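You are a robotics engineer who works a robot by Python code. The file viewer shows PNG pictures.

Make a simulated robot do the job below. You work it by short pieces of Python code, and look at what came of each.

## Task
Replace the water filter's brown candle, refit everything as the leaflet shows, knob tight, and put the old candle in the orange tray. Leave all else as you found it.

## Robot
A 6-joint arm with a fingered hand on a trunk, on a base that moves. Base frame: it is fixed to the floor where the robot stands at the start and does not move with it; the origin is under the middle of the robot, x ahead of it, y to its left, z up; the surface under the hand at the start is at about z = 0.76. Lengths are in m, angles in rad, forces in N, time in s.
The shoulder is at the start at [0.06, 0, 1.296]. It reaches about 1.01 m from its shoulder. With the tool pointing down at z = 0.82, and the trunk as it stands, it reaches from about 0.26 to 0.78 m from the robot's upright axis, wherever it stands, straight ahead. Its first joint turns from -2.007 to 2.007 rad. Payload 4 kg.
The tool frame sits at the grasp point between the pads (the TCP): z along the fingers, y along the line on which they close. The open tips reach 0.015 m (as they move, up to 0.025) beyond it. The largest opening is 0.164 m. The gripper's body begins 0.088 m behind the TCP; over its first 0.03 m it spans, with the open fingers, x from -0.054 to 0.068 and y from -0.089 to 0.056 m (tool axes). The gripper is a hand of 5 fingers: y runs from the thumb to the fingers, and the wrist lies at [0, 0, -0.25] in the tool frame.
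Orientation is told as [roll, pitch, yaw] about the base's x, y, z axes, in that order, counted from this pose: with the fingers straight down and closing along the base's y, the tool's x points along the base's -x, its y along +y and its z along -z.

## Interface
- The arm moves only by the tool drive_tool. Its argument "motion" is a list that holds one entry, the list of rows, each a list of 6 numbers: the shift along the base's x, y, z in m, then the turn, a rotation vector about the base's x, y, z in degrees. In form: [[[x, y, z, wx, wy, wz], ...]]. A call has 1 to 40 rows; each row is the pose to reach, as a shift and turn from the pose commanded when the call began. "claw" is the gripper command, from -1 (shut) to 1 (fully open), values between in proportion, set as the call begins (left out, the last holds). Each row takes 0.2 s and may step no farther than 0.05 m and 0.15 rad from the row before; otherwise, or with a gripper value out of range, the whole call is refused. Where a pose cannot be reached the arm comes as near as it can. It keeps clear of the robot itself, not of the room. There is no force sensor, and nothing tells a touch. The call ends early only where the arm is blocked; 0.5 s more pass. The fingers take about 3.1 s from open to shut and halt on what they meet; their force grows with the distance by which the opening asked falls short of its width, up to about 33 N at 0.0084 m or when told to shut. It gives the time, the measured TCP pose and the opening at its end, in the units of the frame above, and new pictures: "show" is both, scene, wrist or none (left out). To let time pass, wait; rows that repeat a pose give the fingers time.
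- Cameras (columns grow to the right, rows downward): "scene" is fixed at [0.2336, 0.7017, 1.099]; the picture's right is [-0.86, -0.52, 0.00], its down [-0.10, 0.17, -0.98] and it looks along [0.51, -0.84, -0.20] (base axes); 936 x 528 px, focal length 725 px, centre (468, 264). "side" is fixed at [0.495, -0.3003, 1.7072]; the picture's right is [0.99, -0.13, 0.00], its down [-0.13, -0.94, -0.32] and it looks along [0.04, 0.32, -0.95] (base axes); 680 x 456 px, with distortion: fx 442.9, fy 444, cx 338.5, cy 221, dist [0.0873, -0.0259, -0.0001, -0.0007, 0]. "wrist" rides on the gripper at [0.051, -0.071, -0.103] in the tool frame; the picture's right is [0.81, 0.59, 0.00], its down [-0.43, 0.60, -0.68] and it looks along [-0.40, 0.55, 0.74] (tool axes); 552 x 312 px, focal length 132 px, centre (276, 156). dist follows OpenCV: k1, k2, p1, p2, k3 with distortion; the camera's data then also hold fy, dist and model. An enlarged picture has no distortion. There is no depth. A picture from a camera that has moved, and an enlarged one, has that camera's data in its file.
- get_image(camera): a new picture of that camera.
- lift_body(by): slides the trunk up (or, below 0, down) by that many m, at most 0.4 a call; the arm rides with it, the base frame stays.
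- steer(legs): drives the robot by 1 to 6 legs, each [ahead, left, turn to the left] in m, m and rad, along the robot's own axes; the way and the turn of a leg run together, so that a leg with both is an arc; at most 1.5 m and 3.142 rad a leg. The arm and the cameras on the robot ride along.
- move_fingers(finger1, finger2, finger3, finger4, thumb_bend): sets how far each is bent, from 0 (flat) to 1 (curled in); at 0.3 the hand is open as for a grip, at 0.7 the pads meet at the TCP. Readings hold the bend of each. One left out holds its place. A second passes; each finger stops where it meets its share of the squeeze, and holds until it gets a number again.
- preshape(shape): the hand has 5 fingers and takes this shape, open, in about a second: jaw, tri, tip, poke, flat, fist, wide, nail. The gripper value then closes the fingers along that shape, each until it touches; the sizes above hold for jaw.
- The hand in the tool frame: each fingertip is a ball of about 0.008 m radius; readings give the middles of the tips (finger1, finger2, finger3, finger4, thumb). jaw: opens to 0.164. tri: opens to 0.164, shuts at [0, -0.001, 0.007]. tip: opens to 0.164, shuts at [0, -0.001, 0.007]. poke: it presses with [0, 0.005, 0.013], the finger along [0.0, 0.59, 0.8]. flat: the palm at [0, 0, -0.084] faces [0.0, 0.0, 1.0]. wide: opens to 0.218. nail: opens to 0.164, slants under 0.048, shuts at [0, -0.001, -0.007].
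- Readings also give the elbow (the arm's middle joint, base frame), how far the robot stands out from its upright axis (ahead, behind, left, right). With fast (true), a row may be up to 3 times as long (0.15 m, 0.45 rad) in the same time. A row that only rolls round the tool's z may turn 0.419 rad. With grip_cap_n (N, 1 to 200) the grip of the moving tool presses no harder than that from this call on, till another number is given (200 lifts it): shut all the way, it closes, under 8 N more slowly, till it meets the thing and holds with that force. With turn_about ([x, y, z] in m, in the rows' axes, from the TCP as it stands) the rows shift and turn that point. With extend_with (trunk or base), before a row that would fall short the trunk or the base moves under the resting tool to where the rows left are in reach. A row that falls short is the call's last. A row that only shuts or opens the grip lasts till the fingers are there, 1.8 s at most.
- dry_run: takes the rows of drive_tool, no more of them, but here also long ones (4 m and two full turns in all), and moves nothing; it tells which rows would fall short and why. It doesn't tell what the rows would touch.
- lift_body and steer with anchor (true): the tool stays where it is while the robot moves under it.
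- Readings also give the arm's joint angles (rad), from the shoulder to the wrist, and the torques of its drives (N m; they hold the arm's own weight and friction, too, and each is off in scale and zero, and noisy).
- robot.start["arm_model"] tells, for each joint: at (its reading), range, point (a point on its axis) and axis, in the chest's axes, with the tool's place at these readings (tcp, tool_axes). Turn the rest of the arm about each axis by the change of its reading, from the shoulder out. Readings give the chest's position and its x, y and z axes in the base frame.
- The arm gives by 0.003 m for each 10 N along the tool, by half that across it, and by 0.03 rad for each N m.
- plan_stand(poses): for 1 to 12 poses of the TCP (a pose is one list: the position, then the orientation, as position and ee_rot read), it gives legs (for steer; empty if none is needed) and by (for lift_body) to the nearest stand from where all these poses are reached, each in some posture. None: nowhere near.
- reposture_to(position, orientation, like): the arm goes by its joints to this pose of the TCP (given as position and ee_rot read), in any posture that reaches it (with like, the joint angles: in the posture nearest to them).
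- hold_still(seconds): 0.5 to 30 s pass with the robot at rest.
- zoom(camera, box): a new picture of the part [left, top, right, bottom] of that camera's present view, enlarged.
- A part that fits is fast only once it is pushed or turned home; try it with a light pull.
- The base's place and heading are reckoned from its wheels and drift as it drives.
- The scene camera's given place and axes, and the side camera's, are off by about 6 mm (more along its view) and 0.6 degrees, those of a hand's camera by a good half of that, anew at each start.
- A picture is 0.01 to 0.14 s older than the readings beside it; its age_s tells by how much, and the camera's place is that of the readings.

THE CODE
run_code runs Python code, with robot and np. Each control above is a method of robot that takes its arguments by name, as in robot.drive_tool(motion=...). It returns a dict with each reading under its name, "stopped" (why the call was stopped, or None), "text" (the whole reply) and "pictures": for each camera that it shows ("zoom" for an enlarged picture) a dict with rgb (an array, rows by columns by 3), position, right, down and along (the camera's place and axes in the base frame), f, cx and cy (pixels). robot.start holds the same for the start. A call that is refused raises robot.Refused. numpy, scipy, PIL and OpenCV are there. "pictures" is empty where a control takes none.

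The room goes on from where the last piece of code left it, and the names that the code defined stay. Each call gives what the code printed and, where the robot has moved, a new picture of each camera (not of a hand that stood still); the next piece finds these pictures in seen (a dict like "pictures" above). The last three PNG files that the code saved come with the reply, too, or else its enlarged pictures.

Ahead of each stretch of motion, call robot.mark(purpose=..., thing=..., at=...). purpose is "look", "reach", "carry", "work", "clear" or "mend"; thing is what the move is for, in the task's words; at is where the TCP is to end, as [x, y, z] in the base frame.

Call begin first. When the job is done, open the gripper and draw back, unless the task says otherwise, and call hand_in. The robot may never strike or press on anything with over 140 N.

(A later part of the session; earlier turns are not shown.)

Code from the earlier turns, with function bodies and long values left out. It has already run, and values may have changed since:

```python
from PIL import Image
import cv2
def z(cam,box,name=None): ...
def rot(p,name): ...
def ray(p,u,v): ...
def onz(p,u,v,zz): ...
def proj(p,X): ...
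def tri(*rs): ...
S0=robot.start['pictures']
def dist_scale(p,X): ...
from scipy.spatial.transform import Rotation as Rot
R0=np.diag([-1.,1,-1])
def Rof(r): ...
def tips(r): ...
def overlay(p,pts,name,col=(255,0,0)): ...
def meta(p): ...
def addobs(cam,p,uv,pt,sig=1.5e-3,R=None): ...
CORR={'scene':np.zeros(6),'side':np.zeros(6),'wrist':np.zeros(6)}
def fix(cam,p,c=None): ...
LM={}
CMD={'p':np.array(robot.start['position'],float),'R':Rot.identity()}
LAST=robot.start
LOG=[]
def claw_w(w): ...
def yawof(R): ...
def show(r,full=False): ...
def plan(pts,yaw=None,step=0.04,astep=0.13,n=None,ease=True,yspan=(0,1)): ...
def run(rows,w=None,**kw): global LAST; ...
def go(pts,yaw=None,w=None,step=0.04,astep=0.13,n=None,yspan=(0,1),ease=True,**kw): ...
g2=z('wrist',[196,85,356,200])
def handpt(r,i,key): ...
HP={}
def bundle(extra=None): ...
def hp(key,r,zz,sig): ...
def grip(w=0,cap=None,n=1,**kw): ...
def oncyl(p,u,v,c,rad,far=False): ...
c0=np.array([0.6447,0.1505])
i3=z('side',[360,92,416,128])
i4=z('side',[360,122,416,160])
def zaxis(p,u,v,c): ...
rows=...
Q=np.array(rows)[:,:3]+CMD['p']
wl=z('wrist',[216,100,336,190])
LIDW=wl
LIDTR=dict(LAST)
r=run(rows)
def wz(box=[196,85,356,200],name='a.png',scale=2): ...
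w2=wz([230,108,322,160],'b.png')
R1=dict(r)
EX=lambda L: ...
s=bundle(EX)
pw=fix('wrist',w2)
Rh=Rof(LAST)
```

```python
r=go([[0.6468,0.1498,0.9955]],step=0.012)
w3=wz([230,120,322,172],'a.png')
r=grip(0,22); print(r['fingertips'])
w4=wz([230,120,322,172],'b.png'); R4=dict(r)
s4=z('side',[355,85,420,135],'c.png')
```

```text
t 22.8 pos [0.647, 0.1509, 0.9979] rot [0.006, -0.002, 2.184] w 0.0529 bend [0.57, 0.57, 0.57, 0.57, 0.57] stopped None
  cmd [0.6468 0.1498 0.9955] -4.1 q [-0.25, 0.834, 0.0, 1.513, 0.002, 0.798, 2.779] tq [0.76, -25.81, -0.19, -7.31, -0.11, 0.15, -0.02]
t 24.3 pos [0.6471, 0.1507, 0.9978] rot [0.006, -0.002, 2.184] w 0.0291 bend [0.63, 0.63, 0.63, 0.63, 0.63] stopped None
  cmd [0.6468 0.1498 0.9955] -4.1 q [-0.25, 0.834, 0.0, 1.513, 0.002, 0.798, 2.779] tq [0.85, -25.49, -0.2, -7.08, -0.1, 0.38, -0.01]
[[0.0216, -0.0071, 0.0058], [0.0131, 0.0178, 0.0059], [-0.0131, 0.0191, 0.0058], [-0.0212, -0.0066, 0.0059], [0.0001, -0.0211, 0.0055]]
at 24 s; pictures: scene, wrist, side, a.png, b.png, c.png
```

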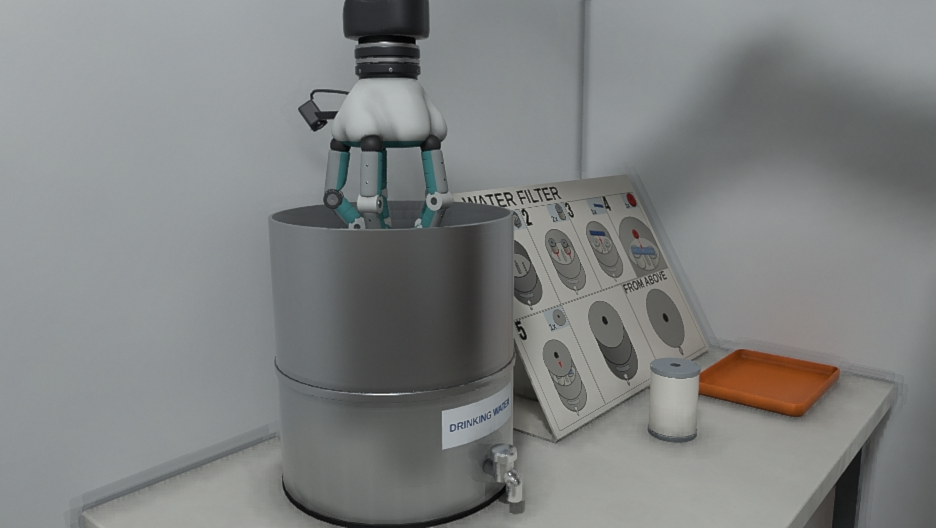

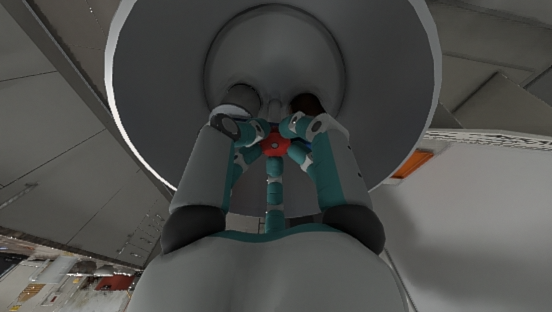

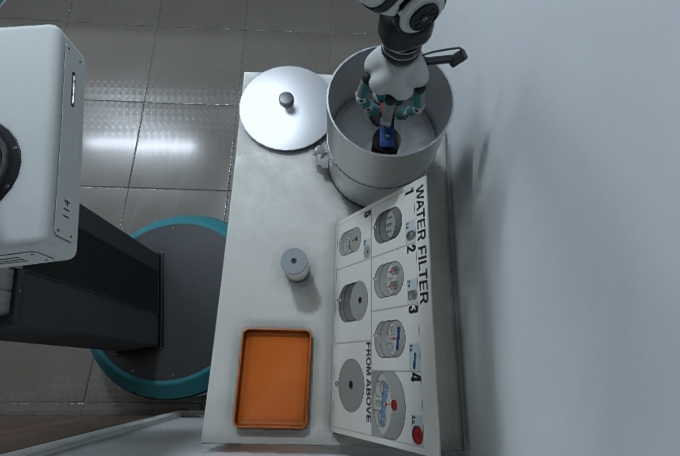

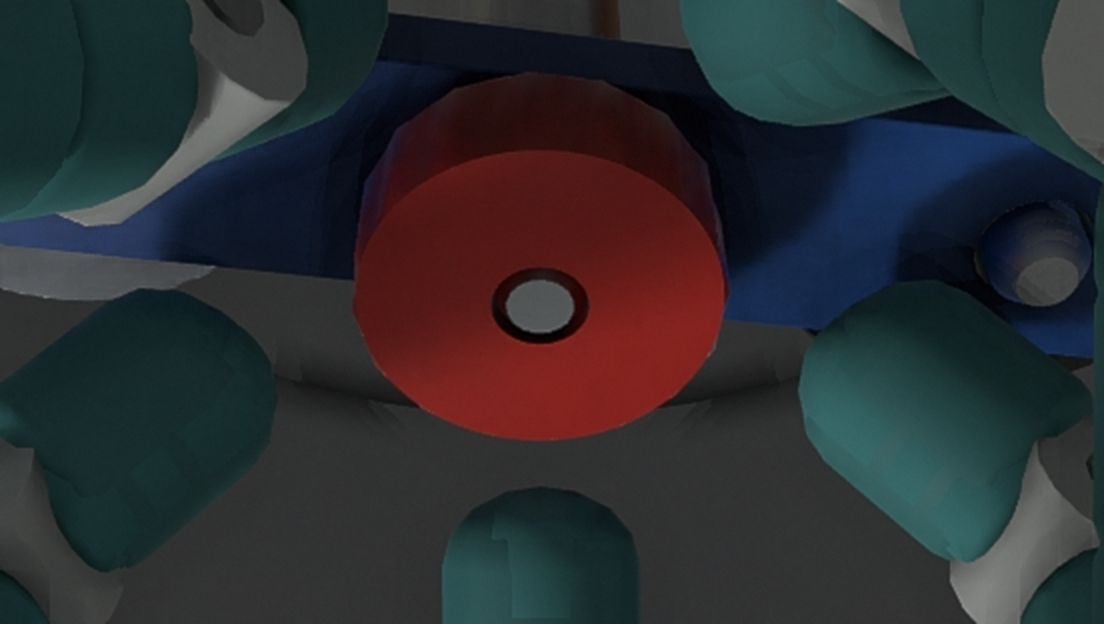

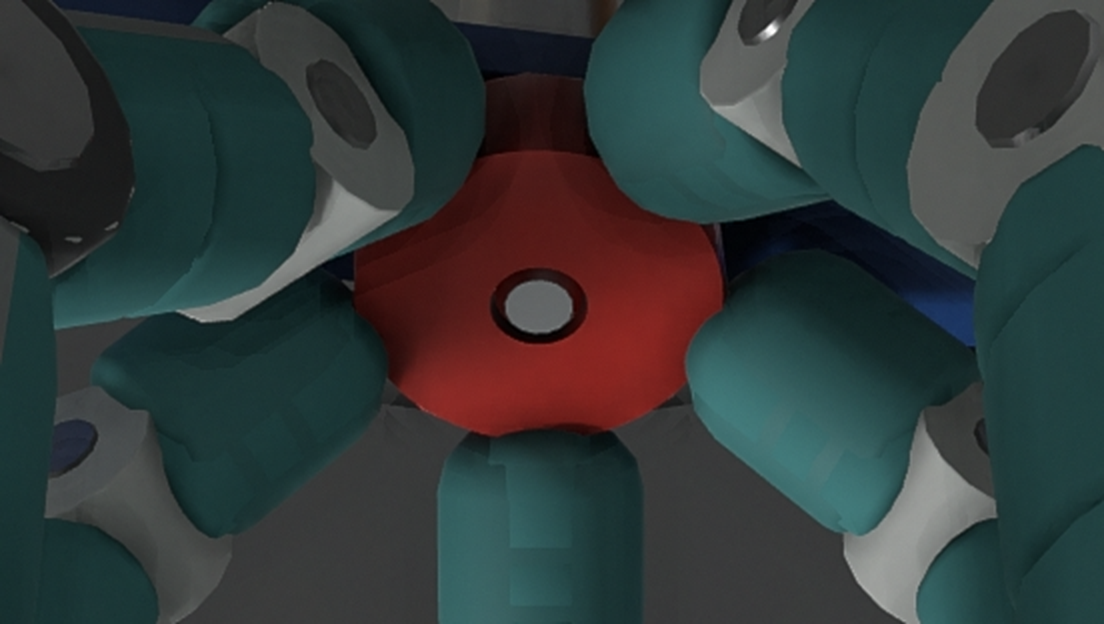

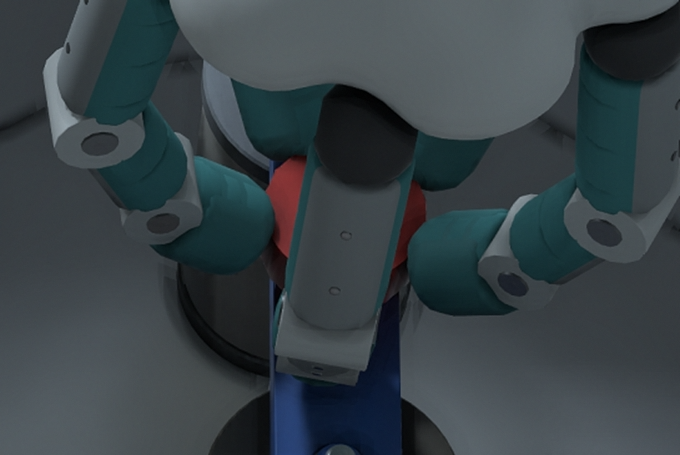

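```python
def toolcam(p,r):
    q=fix('wrist',p); Rh=Rof(r); o=dict(q)
    o['position']=Rh.T@(q['position']-np.array(r['position']))
    for k in ['right','down','along']: o[k]=Rh.T@q[k]
    return o
tc=toolcam(w2,R1); print(tc['position'],tc['right'],tc['along']); tc4=toolcam(w4,R4); print(tc4['position'],tc4['right'],tc4['along'])
def fitcirc(p,uvs,zz):
    P=np.array([onz(p,u,v,zz)[:2] for u,v in uvs]); A=np.c_[2*P,np.ones(len(P))]; s=np.linalg.lstsq(A,(P**2).sum(1),rcond=None)[0]
    return s[:2],2*np.sqrt(s[2]+s[0]**2+s[1]**2)
for zz in [0.026,0.029,0.032]: print(zz,fitcirc(tc,np.array([(345,285),(680,285),(512,140),(515,424)])/2,zz),onz(tc,511.5/2,291/2,zz))
for zz in [0.004,0.007,0.010]: print(zz,fitcirc(tc4,np.array([(357,297),(723,297),(540,150),(540,440)])/2,zz),onz(tc4,539.5/2,306/2,zz))
```

```text
[ 0.0536 -0.0689 -0.1047] [ 0.8089  0.5879 -0.0007] [-0.3991  0.55    0.7336]
[ 0.0541 -0.0682 -0.1034] [0.8083 0.5887 0.0034] [-0.4004  0.5455  0.7363]
0.026 (array([ 0.0014, -0.0034]), np.float64(0.032014870924374855)) [ 0.0014 -0.0035  0.026 ]
0.029 (array([ 0.0002, -0.0018]), np.float64(0.03274980394031683)) [ 0.0002 -0.002   0.029 ]
0.032 (array([-0.001 , -0.0003]), np.float64(0.033484736956258795)) [-0.001  -0.0005  0.032 ]
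0.004 (array([ 0.0035, -0.0011]), np.float64(0.031286657541393634)) [ 0.0035 -0.0012  0.004 ]
0.007 (array([0.0021, 0.0008]), np.float64(0.032160545507878224)) [0.0021 0.0007 0.007 ]
0.01 (array([0.0007, 0.0026]), np.float64(0.03303443347436282)) [0.0007 0.0026 0.01  ]
at 24 s; pictures: none, as the robot has not moved
```

```python
r=robot.get_image(camera='wrist'); print(r.keys()); print(r['text']); print(meta(r['pictures']['wrist'])); print(meta(w4)); print(meta(w3)); print(meta(seen['wrist']))
def tc_raw(p,r):
    Rh=Rof(r); return np.r_[Rh.T@(p['position']-np.array(r['position'])),Rh.T@p['right'],Rh.T@p['along']]
print(tc_raw(S0['wrist'],robot.start)); print(tc_raw(g2,LOG[0])); print(tc_raw(LIDW,LIDTR)); print(tc_raw(w2,R1)); print(tc_raw(w3,LOG[-2])); print(tc_raw(w4,R4))
```

```text
dict_keys(['stopped', 'text', 'taken', 'pictures'])
taken
{'position': array([0.7357, 0.1492, 1.0989]), 'right': array([-0.0157, -0.9999, -0.0013]), 'down': array([-0.7329,  0.0107,  0.6802]), 'along': array([-0.6801,  0.0116, -0.7331]), 'f': 132.2, 'cx': 276.0, 'cy': 156.0, 'age_s': 0.04}
{'position': array([0.7357, 0.1492, 1.0989]), 'right': array([-0.0157, -0.9999, -0.0013]), 'down': array([-0.7329,  0.0107,  0.6802]), 'along': array([-0.6801,  0.0116, -0.7331]), 'f': 793.0, 'cx': 276.0, 'cy': 216.0, 'age_s': 0.04}
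{'position': array([0.7357, 0.1493, 1.0989]), 'right': array([-0.0157, -0.9999, -0.0011]), 'down': array([-0.7325,  0.0108,  0.6807]), 'along': array([-0.6806,  0.0114, -0.7326]), 'f': 793.0, 'cx': 276.0, 'cy': 216.0, 'age_s': 0.035}
{'position': array([0.7357, 0.1492, 1.0989]), 'right': array([-0.0157, -0.9999, -0.0013]), 'down': array([-0.7329,  0.0107,  0.6802]), 'along': array([-0.6801,  0.0116, -0.7331]), 'f': 132.2, 'cx': 276.0, 'cy': 156.0, 'age_s': 0.04}
[ 0.0505 -0.0715 -0.1027  0.8094  0.5873  0.0007 -0.3986  0.5485  0.735 ]
[ 0.0491 -0.0717 -0.1021  0.8102  0.5862  0.0003 -0.3966  0.5478  0.7367]
[ 0.0501 -0.07   -0.103   0.8095  0.5872  0.0011 -0.3978  0.547   0.7366]
[ 0.0515 -0.0717 -0.1029  0.8092  0.5875 -0.001  -0.3981  0.5496  0.7345]
[ 0.0522 -0.071  -0.1015  0.8087  0.5883  0.003  -0.3995  0.5456  0.7367]
[ 0.052  -0.071  -0.1016  0.8087  0.5883  0.0032 -0.3994  0.5451  0.7372]
at 24 s; pictures: none, as the robot has not moved
```

```python
az=np.radians(-54); er=np.array([np.cos(az),np.sin(az),0]); 
m_right=np.array([-er[1],er[0],0]); el=np.arccos(0.7355); m_along=-er*np.sin(el)+np.array([0,0,np.cos(el)]); m_down=np.cross(m_along,m_right)
m_pos=er*0.0874+[0,0,-0.1028]; BM=np.stack([m_right,m_down,m_along],1); print(BM.T,m_pos)
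def campose(p):
    B=np.stack([p['right'],p['down'],p['along']],1); U,_,Vt=np.linalg.svd(B); Rh=U@Vt@BM.T
    return np.array(p['position'])-Rh@m_pos,Rh
def toolcam(p):
    q=dict(p); q['position']=m_pos; q['right'],q['down'],q['along']=m_right,m_down,m_along
    return fix('wrist',q)
def pp(p):
    P,Rh=campose(p); return P,Rot.from_matrix(Rh@R0.T).as_euler('xyz')
for p,r in [(S0['wrist'],robot.start),(g2,LOG[0]),(LIDW,LIDTR),(w2,R1),(w3,LOG[-2]),(w4,R4)]: print(*pp(p),r['position'],r['ee_rot'])
for zz in [0.026,0.029,0.032]: print(zz,fitcirc(toolcam(w2),np.array([(345,285),(680,285),(512,140),(515,424)])/2,zz))
for zz in [0.002,0.004,0.007,0.010]: print(zz,fitcirc(toolcam(w4),np.array([(357,297),(723,297),(540,150),(540,440)])/2,zz))
```

```text
[[ 0.809   0.5878  0.    ]
 [-0.4323  0.595  -0.6775]
 [-0.3982  0.5481  0.7355]] [ 0.0514 -0.0707 -0.1028]
[ 0.4394 -0.2435  0.99  ] [ 0.0002  0.001  -0.0003] [0.4385, -0.2428, 0.99] [0.0, 0.002, -0.001]
[0.6466 0.1477 1.098 ] [-0.0025  0.0027  0.001 ] [0.6446, 0.1487, 1.0988] [-0.001, 0.002, -0.001]
[0.4509 0.3221 0.8058] [-0.0029  0.002  -0.0003] [0.4497, 0.3215, 0.8057] [-0.001, 0.002, -0.001]
[0.6452 0.1484 1.0207] [ 0.0058 -0.0041  2.1794] [0.6445, 0.1481, 1.0205] [0.004, -0.004, 2.179]
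[0.6479 0.1508 0.9965] [ 0.0029 -0.0034  2.1834] [0.647, 0.1509, 0.9979] [0.006, -0.002, 2.184]
[0.6479 0.1507 0.9964] [ 0.0022 -0.0032  2.1834] [0.6471, 0.1507, 0.9978] [0.006, -0.002, 2.184]
0.026 (array([ 0.0013, -0.0028]), np.float64(0.03194494756806899))
0.029 (array([ 0.0001, -0.0013]), np.float64(0.03267883074093614))
0.032 (array([-0.001 ,  0.0002]), np.float64(0.03341271391380332))
0.002 (array([ 0.0033, -0.0008]), np.float64(0.03113387722523115))
0.004 (array([0.0024, 0.0005]), np.float64(0.03171807941497998))
0.007 (array([0.001 , 0.0024]), np.float64(0.0325943826996032))
0.01 (array([-0.0004,  0.0043]), np.float64(0.03347068598422644))
at 24 s; pictures: none, as the robot has not moved
```

```python
KP=CMD['p'].copy()
robot.mark(purpose='work',thing='red knob',at=[float(v) for v in KP])
def turn(dy,dz=0,astep=0.3,**kw):
    return go([CMD['p']+[0,0,dz]],yaw=CMD['yaw']+dy,astep=astep if dz==0 else min(astep,0.148),**kw)
r=turn(1.6,0,astep=0.2,grip_cap_n=33)
w5=wz([230,120,322,172],'a.png'); R5=dict(r); print(*pp(w5)); w5b=wz([186,60,366,230],'b.png')
```

```text
t 26.7 pos [0.6453, 0.1525, 1.0017] rot [0.001, 0.002, -2.498] w 0.0286 bend [0.66, 0.66, 0.66, 0.65, 0.64] stopped None
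  cmd [0.6468 0.1498 0.9955] -2.5 q [-0.25, 0.827, 0.0, 1.515, 0.0, 0.796, 1.178] tq [2.49, -19.61, -0.18, -4.15, -0.57, -0.31, -0.05]
[0.6477 0.1508 1.0018] [ 0.0005  0.0005 -2.4981]
at 27 s; pictures: scene, wrist, side, a.png, b.png
```

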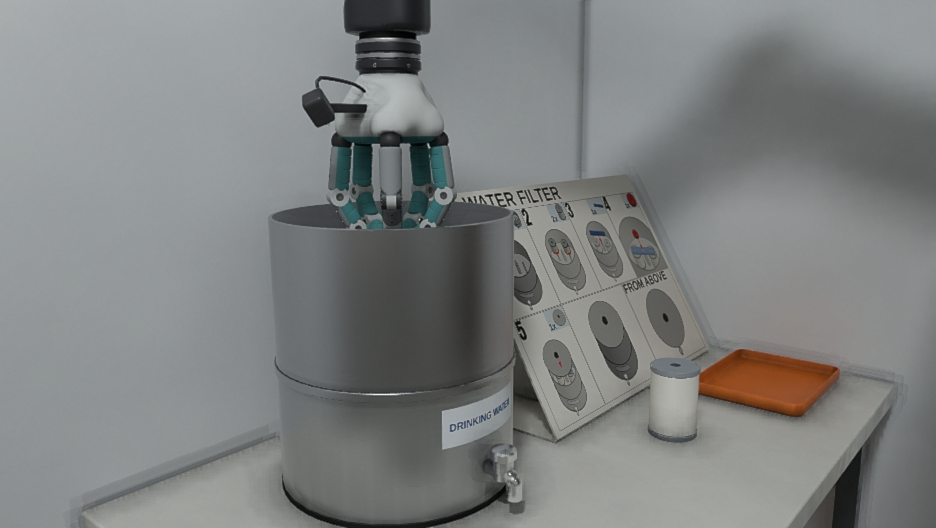

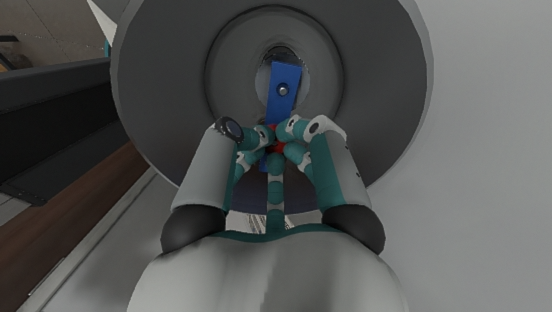

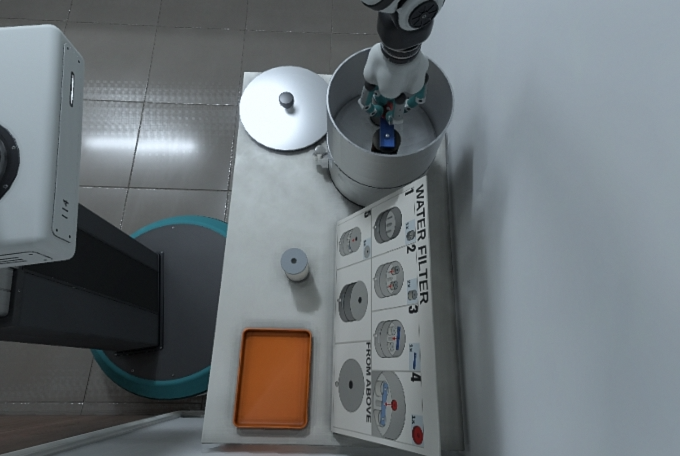

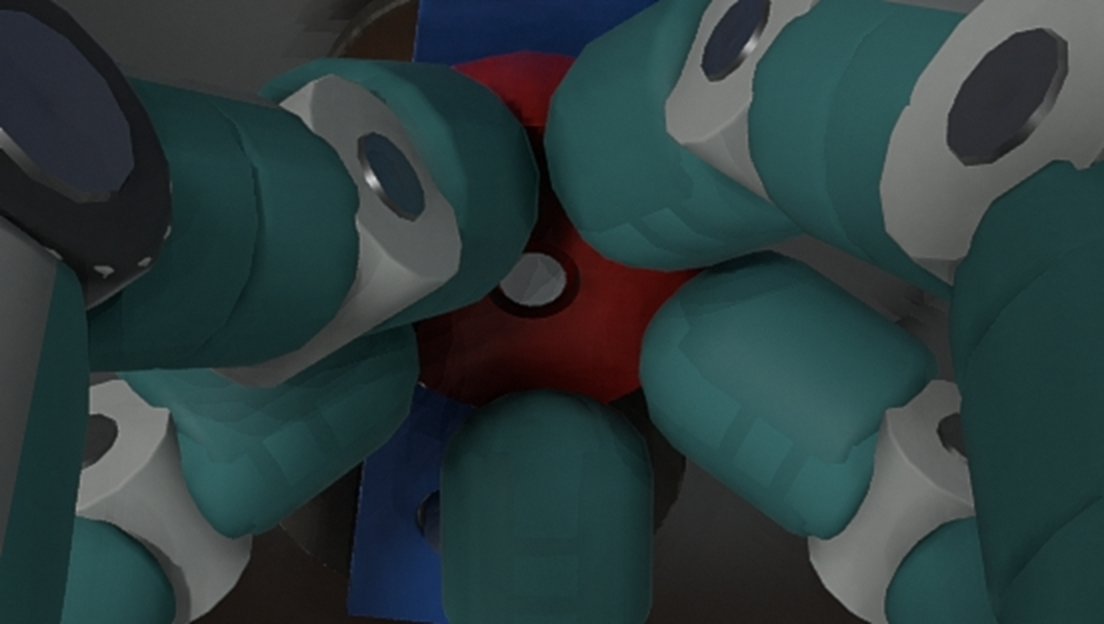

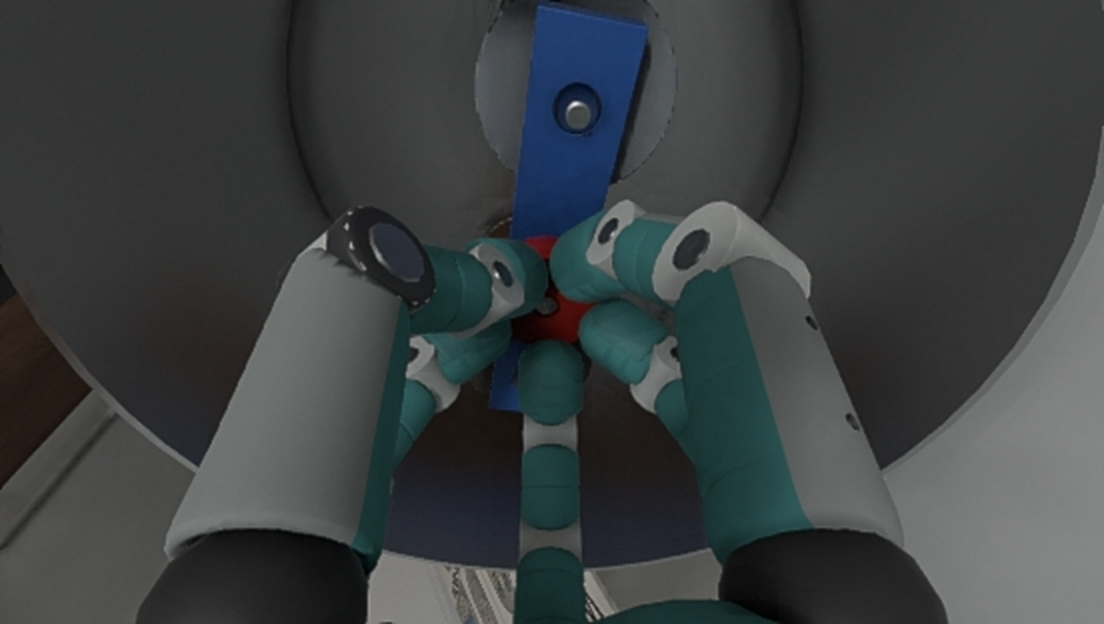

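```python
robot.mark(purpose='mend',thing='red knob',at=[0.6465,0.1495,0.9915])
r=grip(0.046)
w6=wz([256,134,296,157],'a.png'); R6=dict(r); print(*pp(w6))
r=go([[0.6465,0.1495,0.9915]],step=0.003)
w7=wz([230,120,322,172],'b.png'); R7=dict(r); print(*pp(w7))
s5=z('side',[355,85,420,135],'c.png')
```

```text
t 28.0 pos [0.6459, 0.1501, 0.997] rot [0.003, 0.0, -2.5] w 0.0456 bend [0.59, 0.59, 0.59, 0.59, 0.59] stopped None
  cmd [0.6468 0.1498 0.9955] -2.5 q [-0.251, 0.831, 0.0, 1.522, -0.002, 0.787, 1.182] tq [0.84, -25.19, -0.17, -7.29, -0.12, 0.3, 0.06]
[0.6466 0.1506 0.997 ] [ 0.0019 -0.0008 -2.4993]
t 28.7 pos [0.6457, 0.1509, 0.9935] rot [0.002, 0.002, -2.501] w 0.0453 bend [0.59, 0.59, 0.59, 0.59, 0.59] stopped None
  cmd [0.6465 0.1495 0.9915] -2.5 q [-0.25, 0.838, 0.0, 1.52, -0.002, 0.782, 1.182] tq [0.53, -25.98, -0.41, -7.39, -0.11, 0.19, 0.04]
[0.6471 0.1502 0.9931] [ 0.0025  0.0003 -2.5026]
at 29 s; pictures: scene, wrist, side, a.png, b.png, c.png
```

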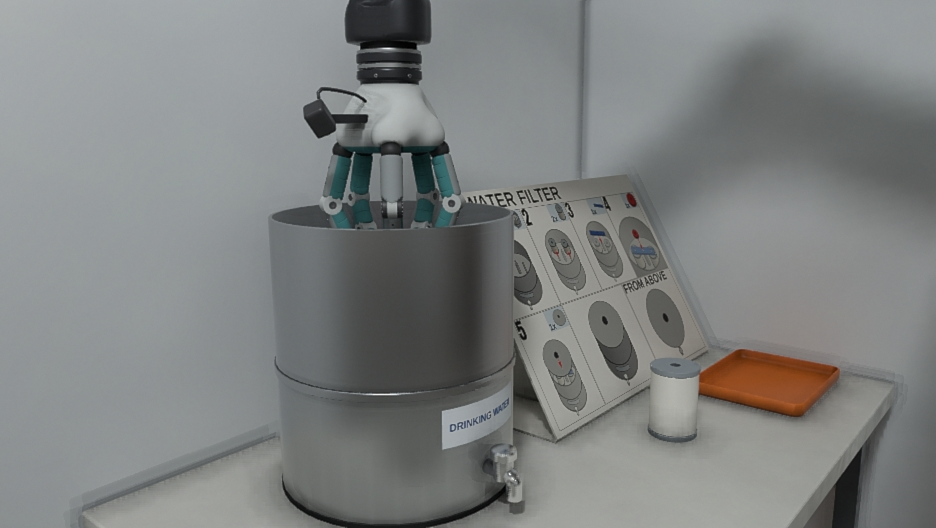

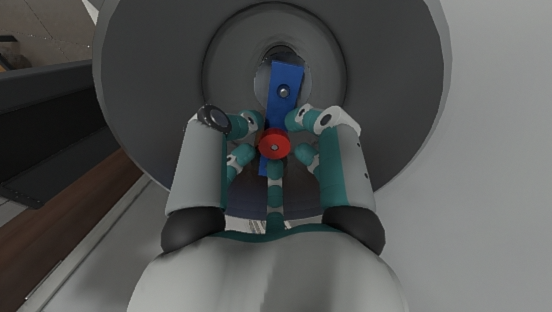

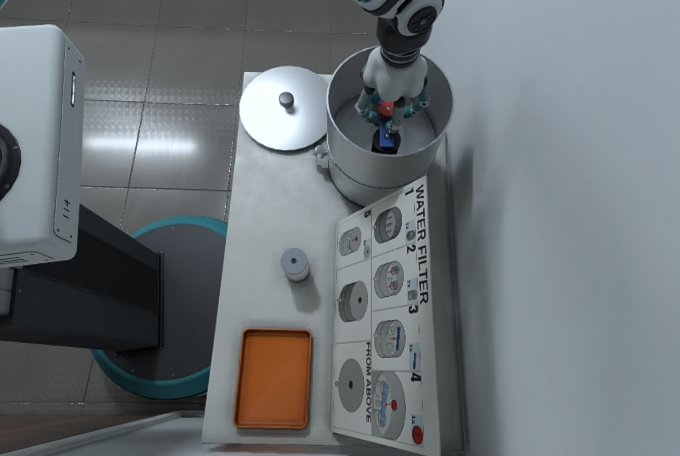

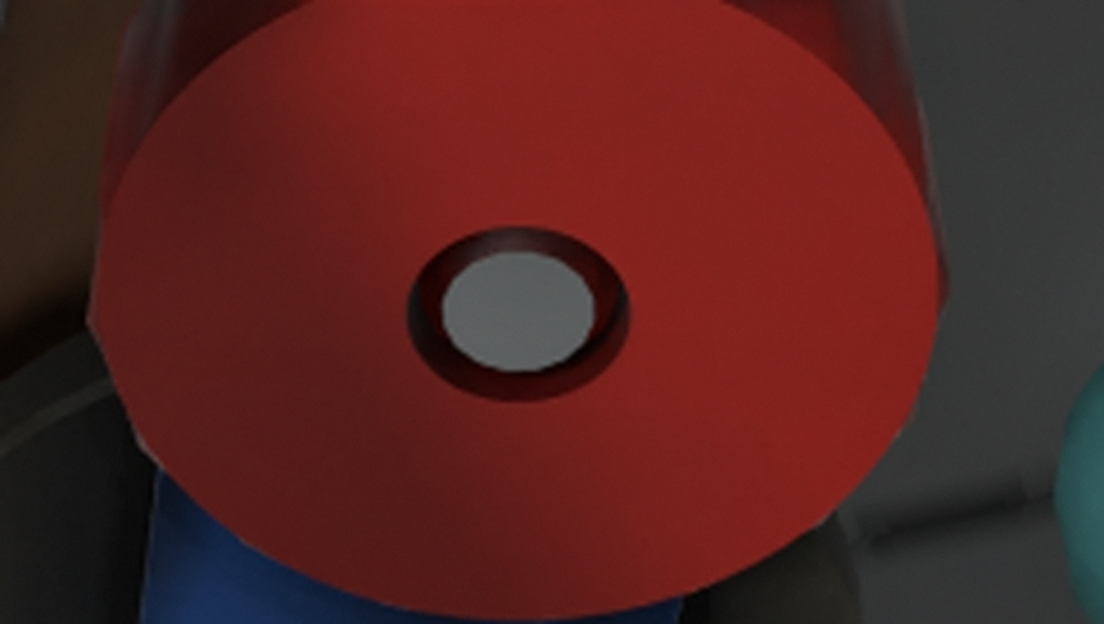

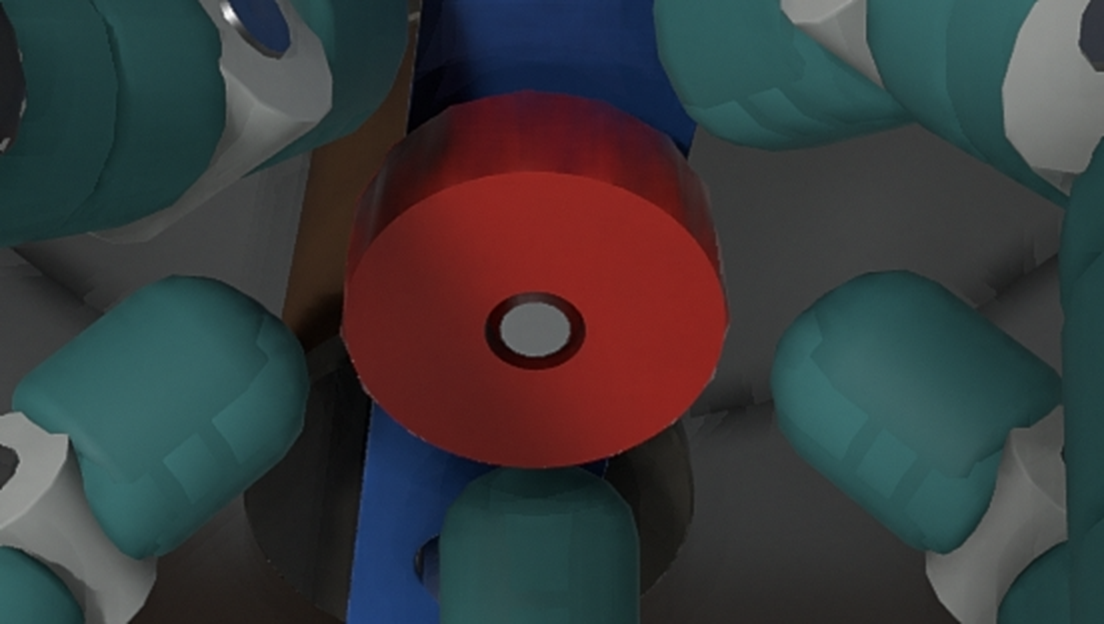

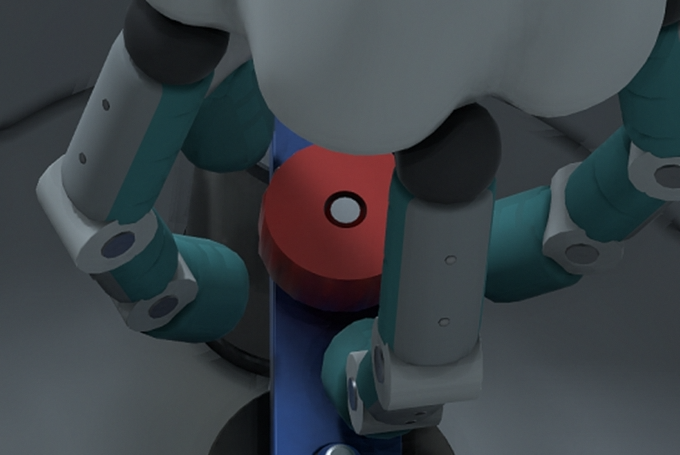

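```python
cS=LM['stud']
print('rise',zaxis(fix('side',s5),346,209,cS),zaxis(fix('side',s5),346,210,cS),zaxis(fix('side',i3),683/2,412/2,cS))
robot.mark(purpose='work',thing='red knob',at=[0.6465,0.1495,0.9905])
r=go([[0.6465,0.1495,0.9905]],w=0,grip_cap_n=25,n=3); r=grip(0)
w8=wz([230,120,322,172],'a.png'); print(*pp(w8))
r=turn(1.6,0,astep=0.2)
w9=wz([230,120,322,172],'b.png'); R9=dict(r); print(*pp(w9))
s6=z('side',[355,85,420,135],'c.png')
```

```text
rise [0.6456 0.1496 0.9918] [0.6456 0.1496 0.9915] [0.6455 0.1496 0.9913]
t 30.3 pos [0.6457, 0.15, 0.991] rot [0.002, 0.002, -2.501] w 0.0272 bend [0.64, 0.64, 0.64, 0.64, 0.64] stopped None
  cmd [0.6465 0.1495 0.9905] -2.5 q [-0.25, 0.838, 0.0, 1.522, 0.0, 0.778, 1.18] tq [2.76, -26.21, -0.31, -7.13, -0.62, 0.34, 0.03]
t 30.6 pos [0.6457, 0.15, 0.991] rot [0.002, 0.002, -2.501] w 0.0272 bend [0.64, 0.64, 0.64, 0.64, 0.64] stopped None
  cmd [0.6465 0.1495 0.9905] -2.5 q [-0.25, 0.838, 0.0, 1.522, 0.0, 0.778, 1.18] tq [2.37, -26.2, -0.17, -7.1, -0.67, 0.36, 0.02]
[0.6463 0.15   0.9917] [-0.     -0.0014 -2.5006]
t 33.0 pos [0.646, 0.1495, 0.9911] rot [-0.002, -0.001, -0.899] w 0.0273 bend [0.64, 0.64, 0.64, 0.64, 0.63] stopped None
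  cmd [0.6465 0.1495 0.9905] -0.9 q [-0.248, 0.841, 0.0, 1.515, 0.0, 0.784, -0.422] tq [2.31, -24.43, -0.2, -7.33, -0.61, -0.23, -0.06]
[0.6457 0.1495 0.9926] [-0.0032  0.0003 -0.9012]
at 33 s; pictures: scene, wrist, side, a.png, b.png, c.png
```

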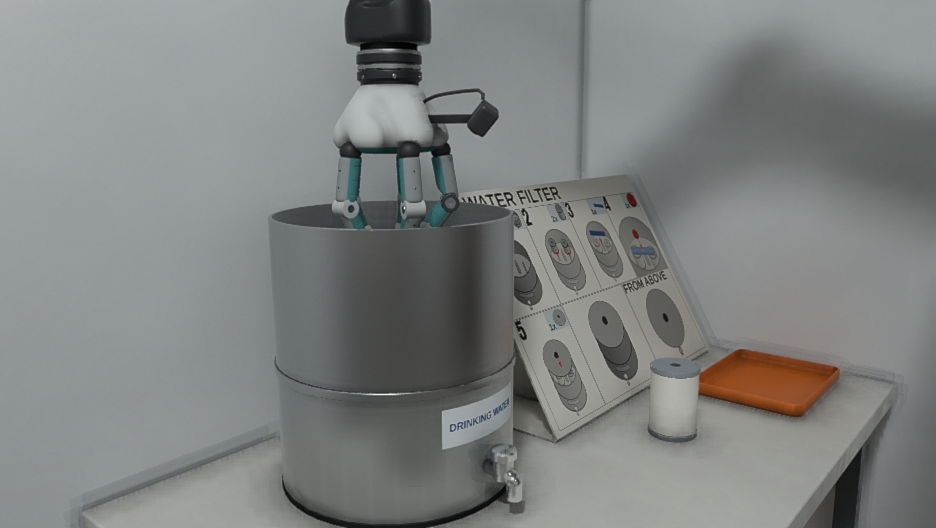

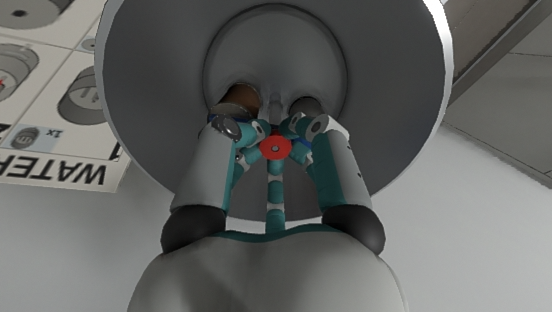

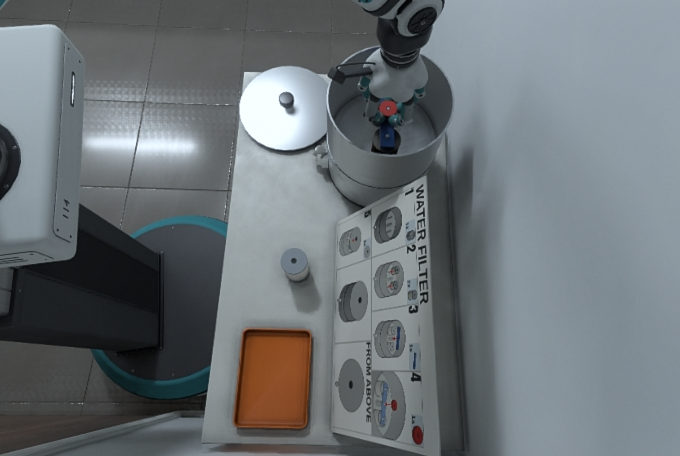

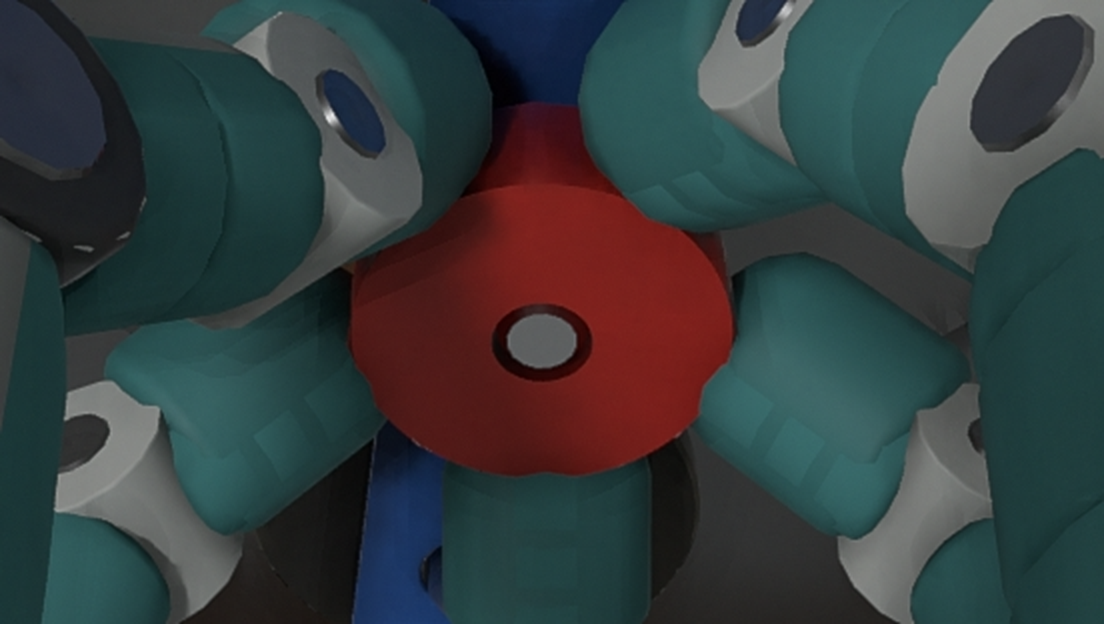

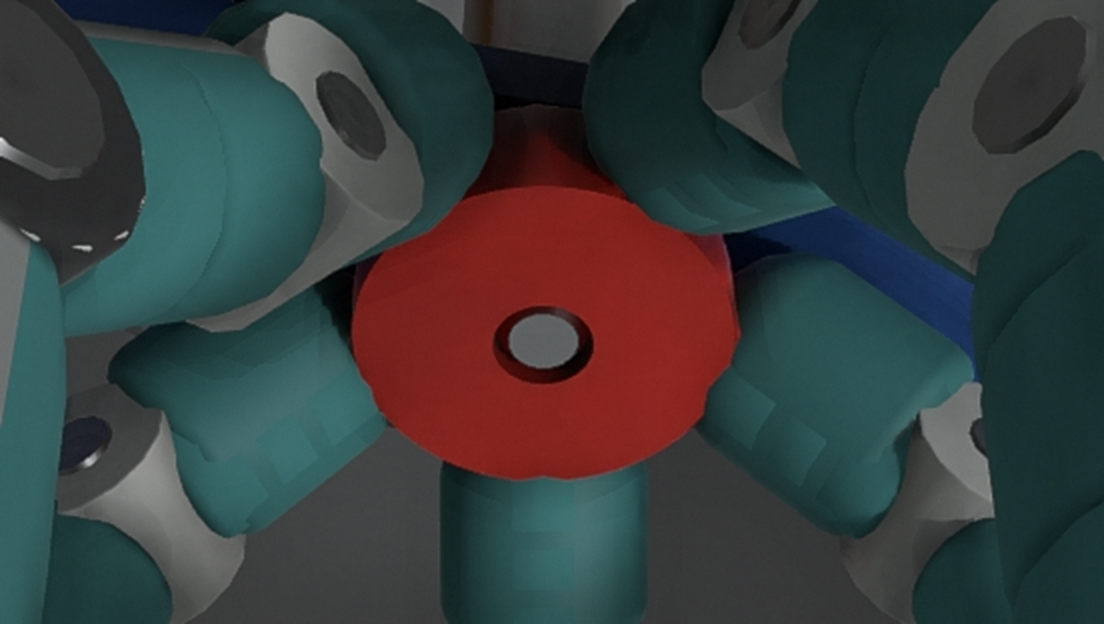

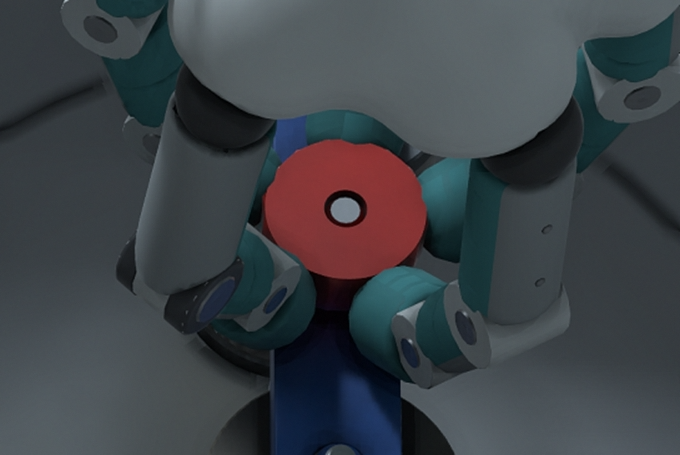

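```python
TURNED=1.6   # sure turn so far (the first 1.6 rad are uncertain)
rows=plan([CMD['p']+[0,0,0.0008]],yaw=1.5,astep=0.38)
try:
    r=run(rows)
except robot.Refused as e:
    print('refused',e); r=turn(1.5-CMD['yaw'],0,astep=0.38)
TURNED+=2.4
w10=wz([230,120,322,172],'a.png'); print(*pp(w10))
s7=z('side',[370,96,406,120],'b.png')
```

```text
t 35.0 pos [0.6449, 0.151, 0.9923] rot [-0.002, 0.0, 1.502] w 0.0272 bend [0.64, 0.64, 0.64, 0.64, 0.64] stopped None
  cmd [0.6465 0.1495 0.9913] 1.5 q [-0.25, 0.836, 0.0, 1.522, 0.002, 0.78, -2.824] tq [1.67, -25.61, -0.31, -5.13, -0.37, 1.15, -0.01]
[0.6468 0.1508 0.9929] [-0.0009  0.0007  1.5008]
at 35 s; pictures: scene, wrist, side, a.png, b.png
```

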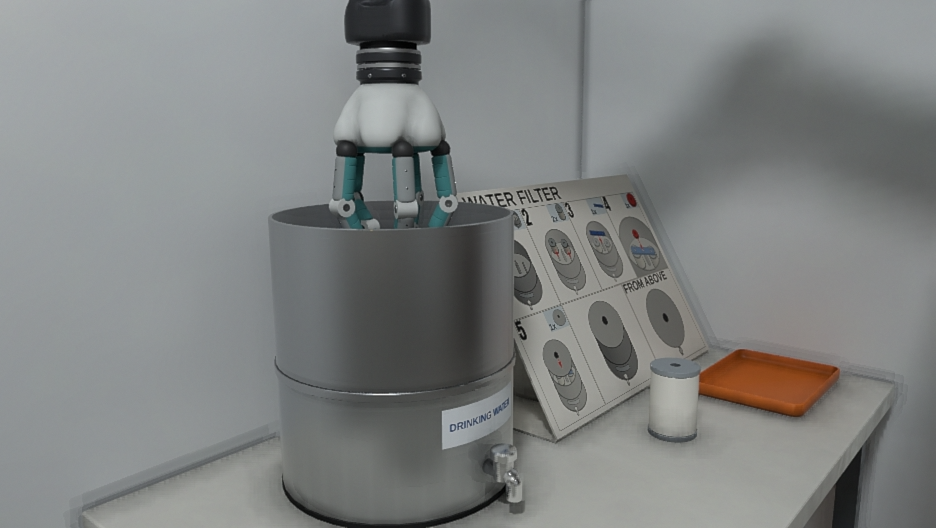

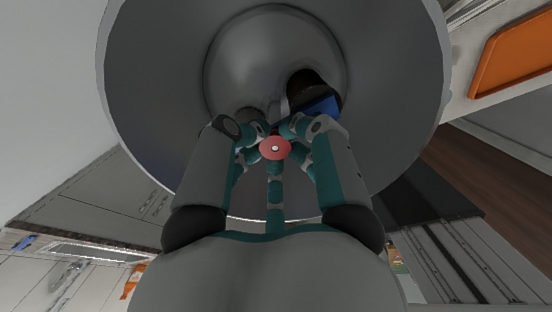

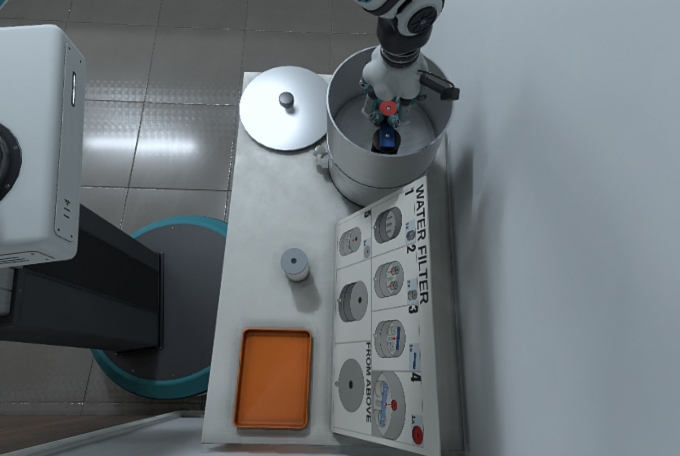

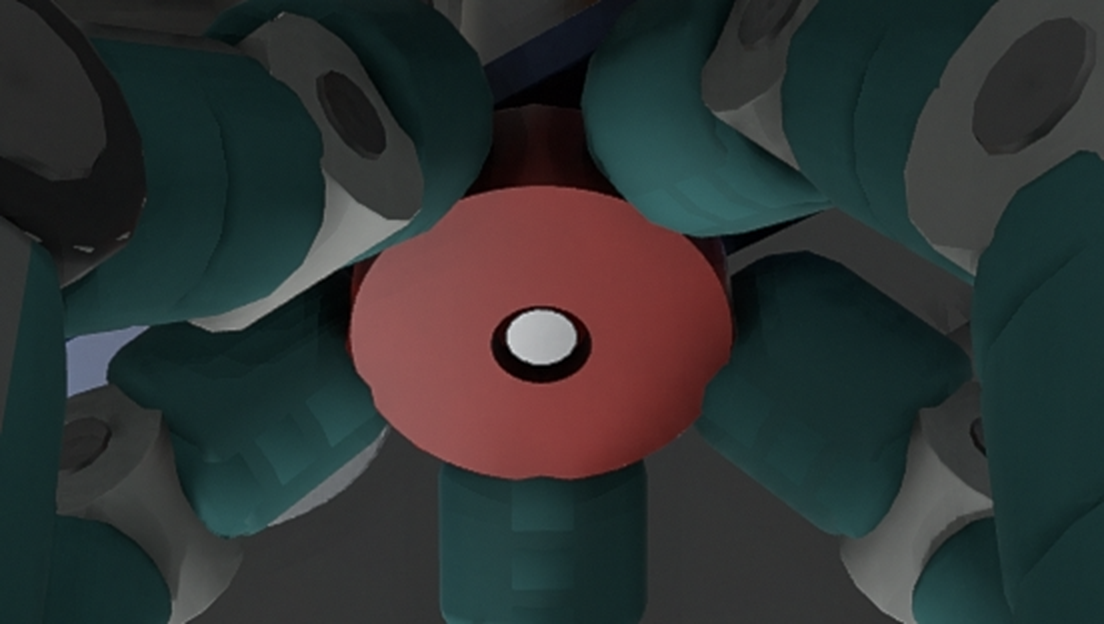

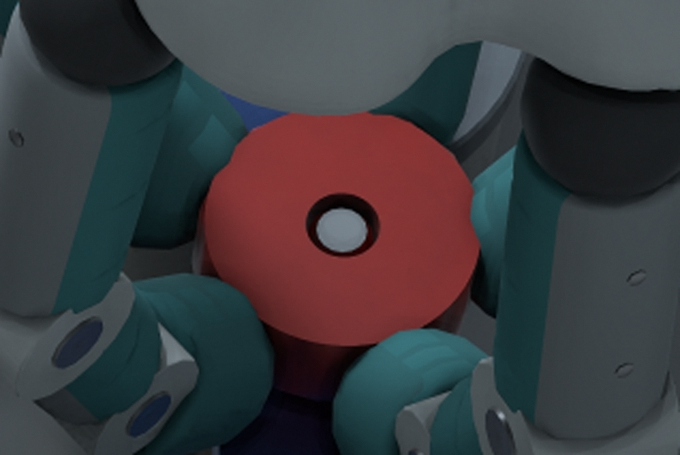

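```python
import io,contextlib
def quiet(f,*a,**k):
    with contextlib.redirect_stdout(io.StringIO()): r=f(*a,**k)
    if r['stopped']: print('STOPPED',r['text'])
    return r
def knobz(name=None):
    p=z('side',[368,90,408,117]); im=p['rgb'].astype(int)
    if name: Image.fromarray(p['rgb']).save(name)
    red=((im[...,0]>im[...,1]*1.7)&(im[...,0]>95)).astype(np.uint8)
    red=cv2.morphologyEx(red,cv2.MORPH_OPEN,np.ones((3,3),np.uint8))
    cs,h=cv2.findContours(red,cv2.RETR_CCOMP,cv2.CHAIN_APPROX_NONE)
    hs=[c for c,hh in zip(cs,h[0]) if hh[3]>=0 and len(c)>60]
    if not hs: return None
    c=max(hs,key=cv2.contourArea); (u,v),ax,_=cv2.fitEllipse(c)
    return zaxis(fix('side',p),u,v,cS),np.round(ax,1)
YLO,YHI=-4.15,1.53
def stroke_rows(y1,dz=0):
    return [[0.]*6]+plan([CMD['p']+[0,0,dz]],yaw=y1,astep=0.41)
def unscrew(dz=0.00113):
    global TURNED
    quiet(run,stroke_rows(YLO),w=0.042)
    r=quiet(run,stroke_rows(YHI,dz),w=0,grip_cap_n=25); TURNED+=YHI-YLO
    print('turned',round(TURNED,2),'cmd z',round(CMD['p'][2],4),r['position'],r['width'],r['joint torques'],knobz('b.png'))
    return r
print(knobz('c.png'))
robot.mark(purpose='work',thing='red knob',at=[0.6465,0.1495,0.994])
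unscrew(); unscrew()
w11=wz([230,120,322,172],'a.png')
```

```text
(array([0.6455, 0.1496, 0.9925]), array([65.5, 75.7]))
turned 9.68 cmd z 0.9924 [0.645, 0.1506, 0.9921] 0.0282 [0.68, -27.5, -0.36, -7.35, -0.1, 0.62, -0.02] (array([0.6455, 0.1496, 0.9936]), array([65.6, 75.7]))
turned 15.36 cmd z 0.9936 [0.6452, 0.1505, 0.9916] 0.0302 [0.53, -29.62, -0.6, -9.67, -0.31, -0.25, -0.02] (array([0.6455, 0.1496, 0.9947]), array([65.7, 75.4]))
at 54 s; pictures: scene, wrist, side, c.png, b.png, a.png
```

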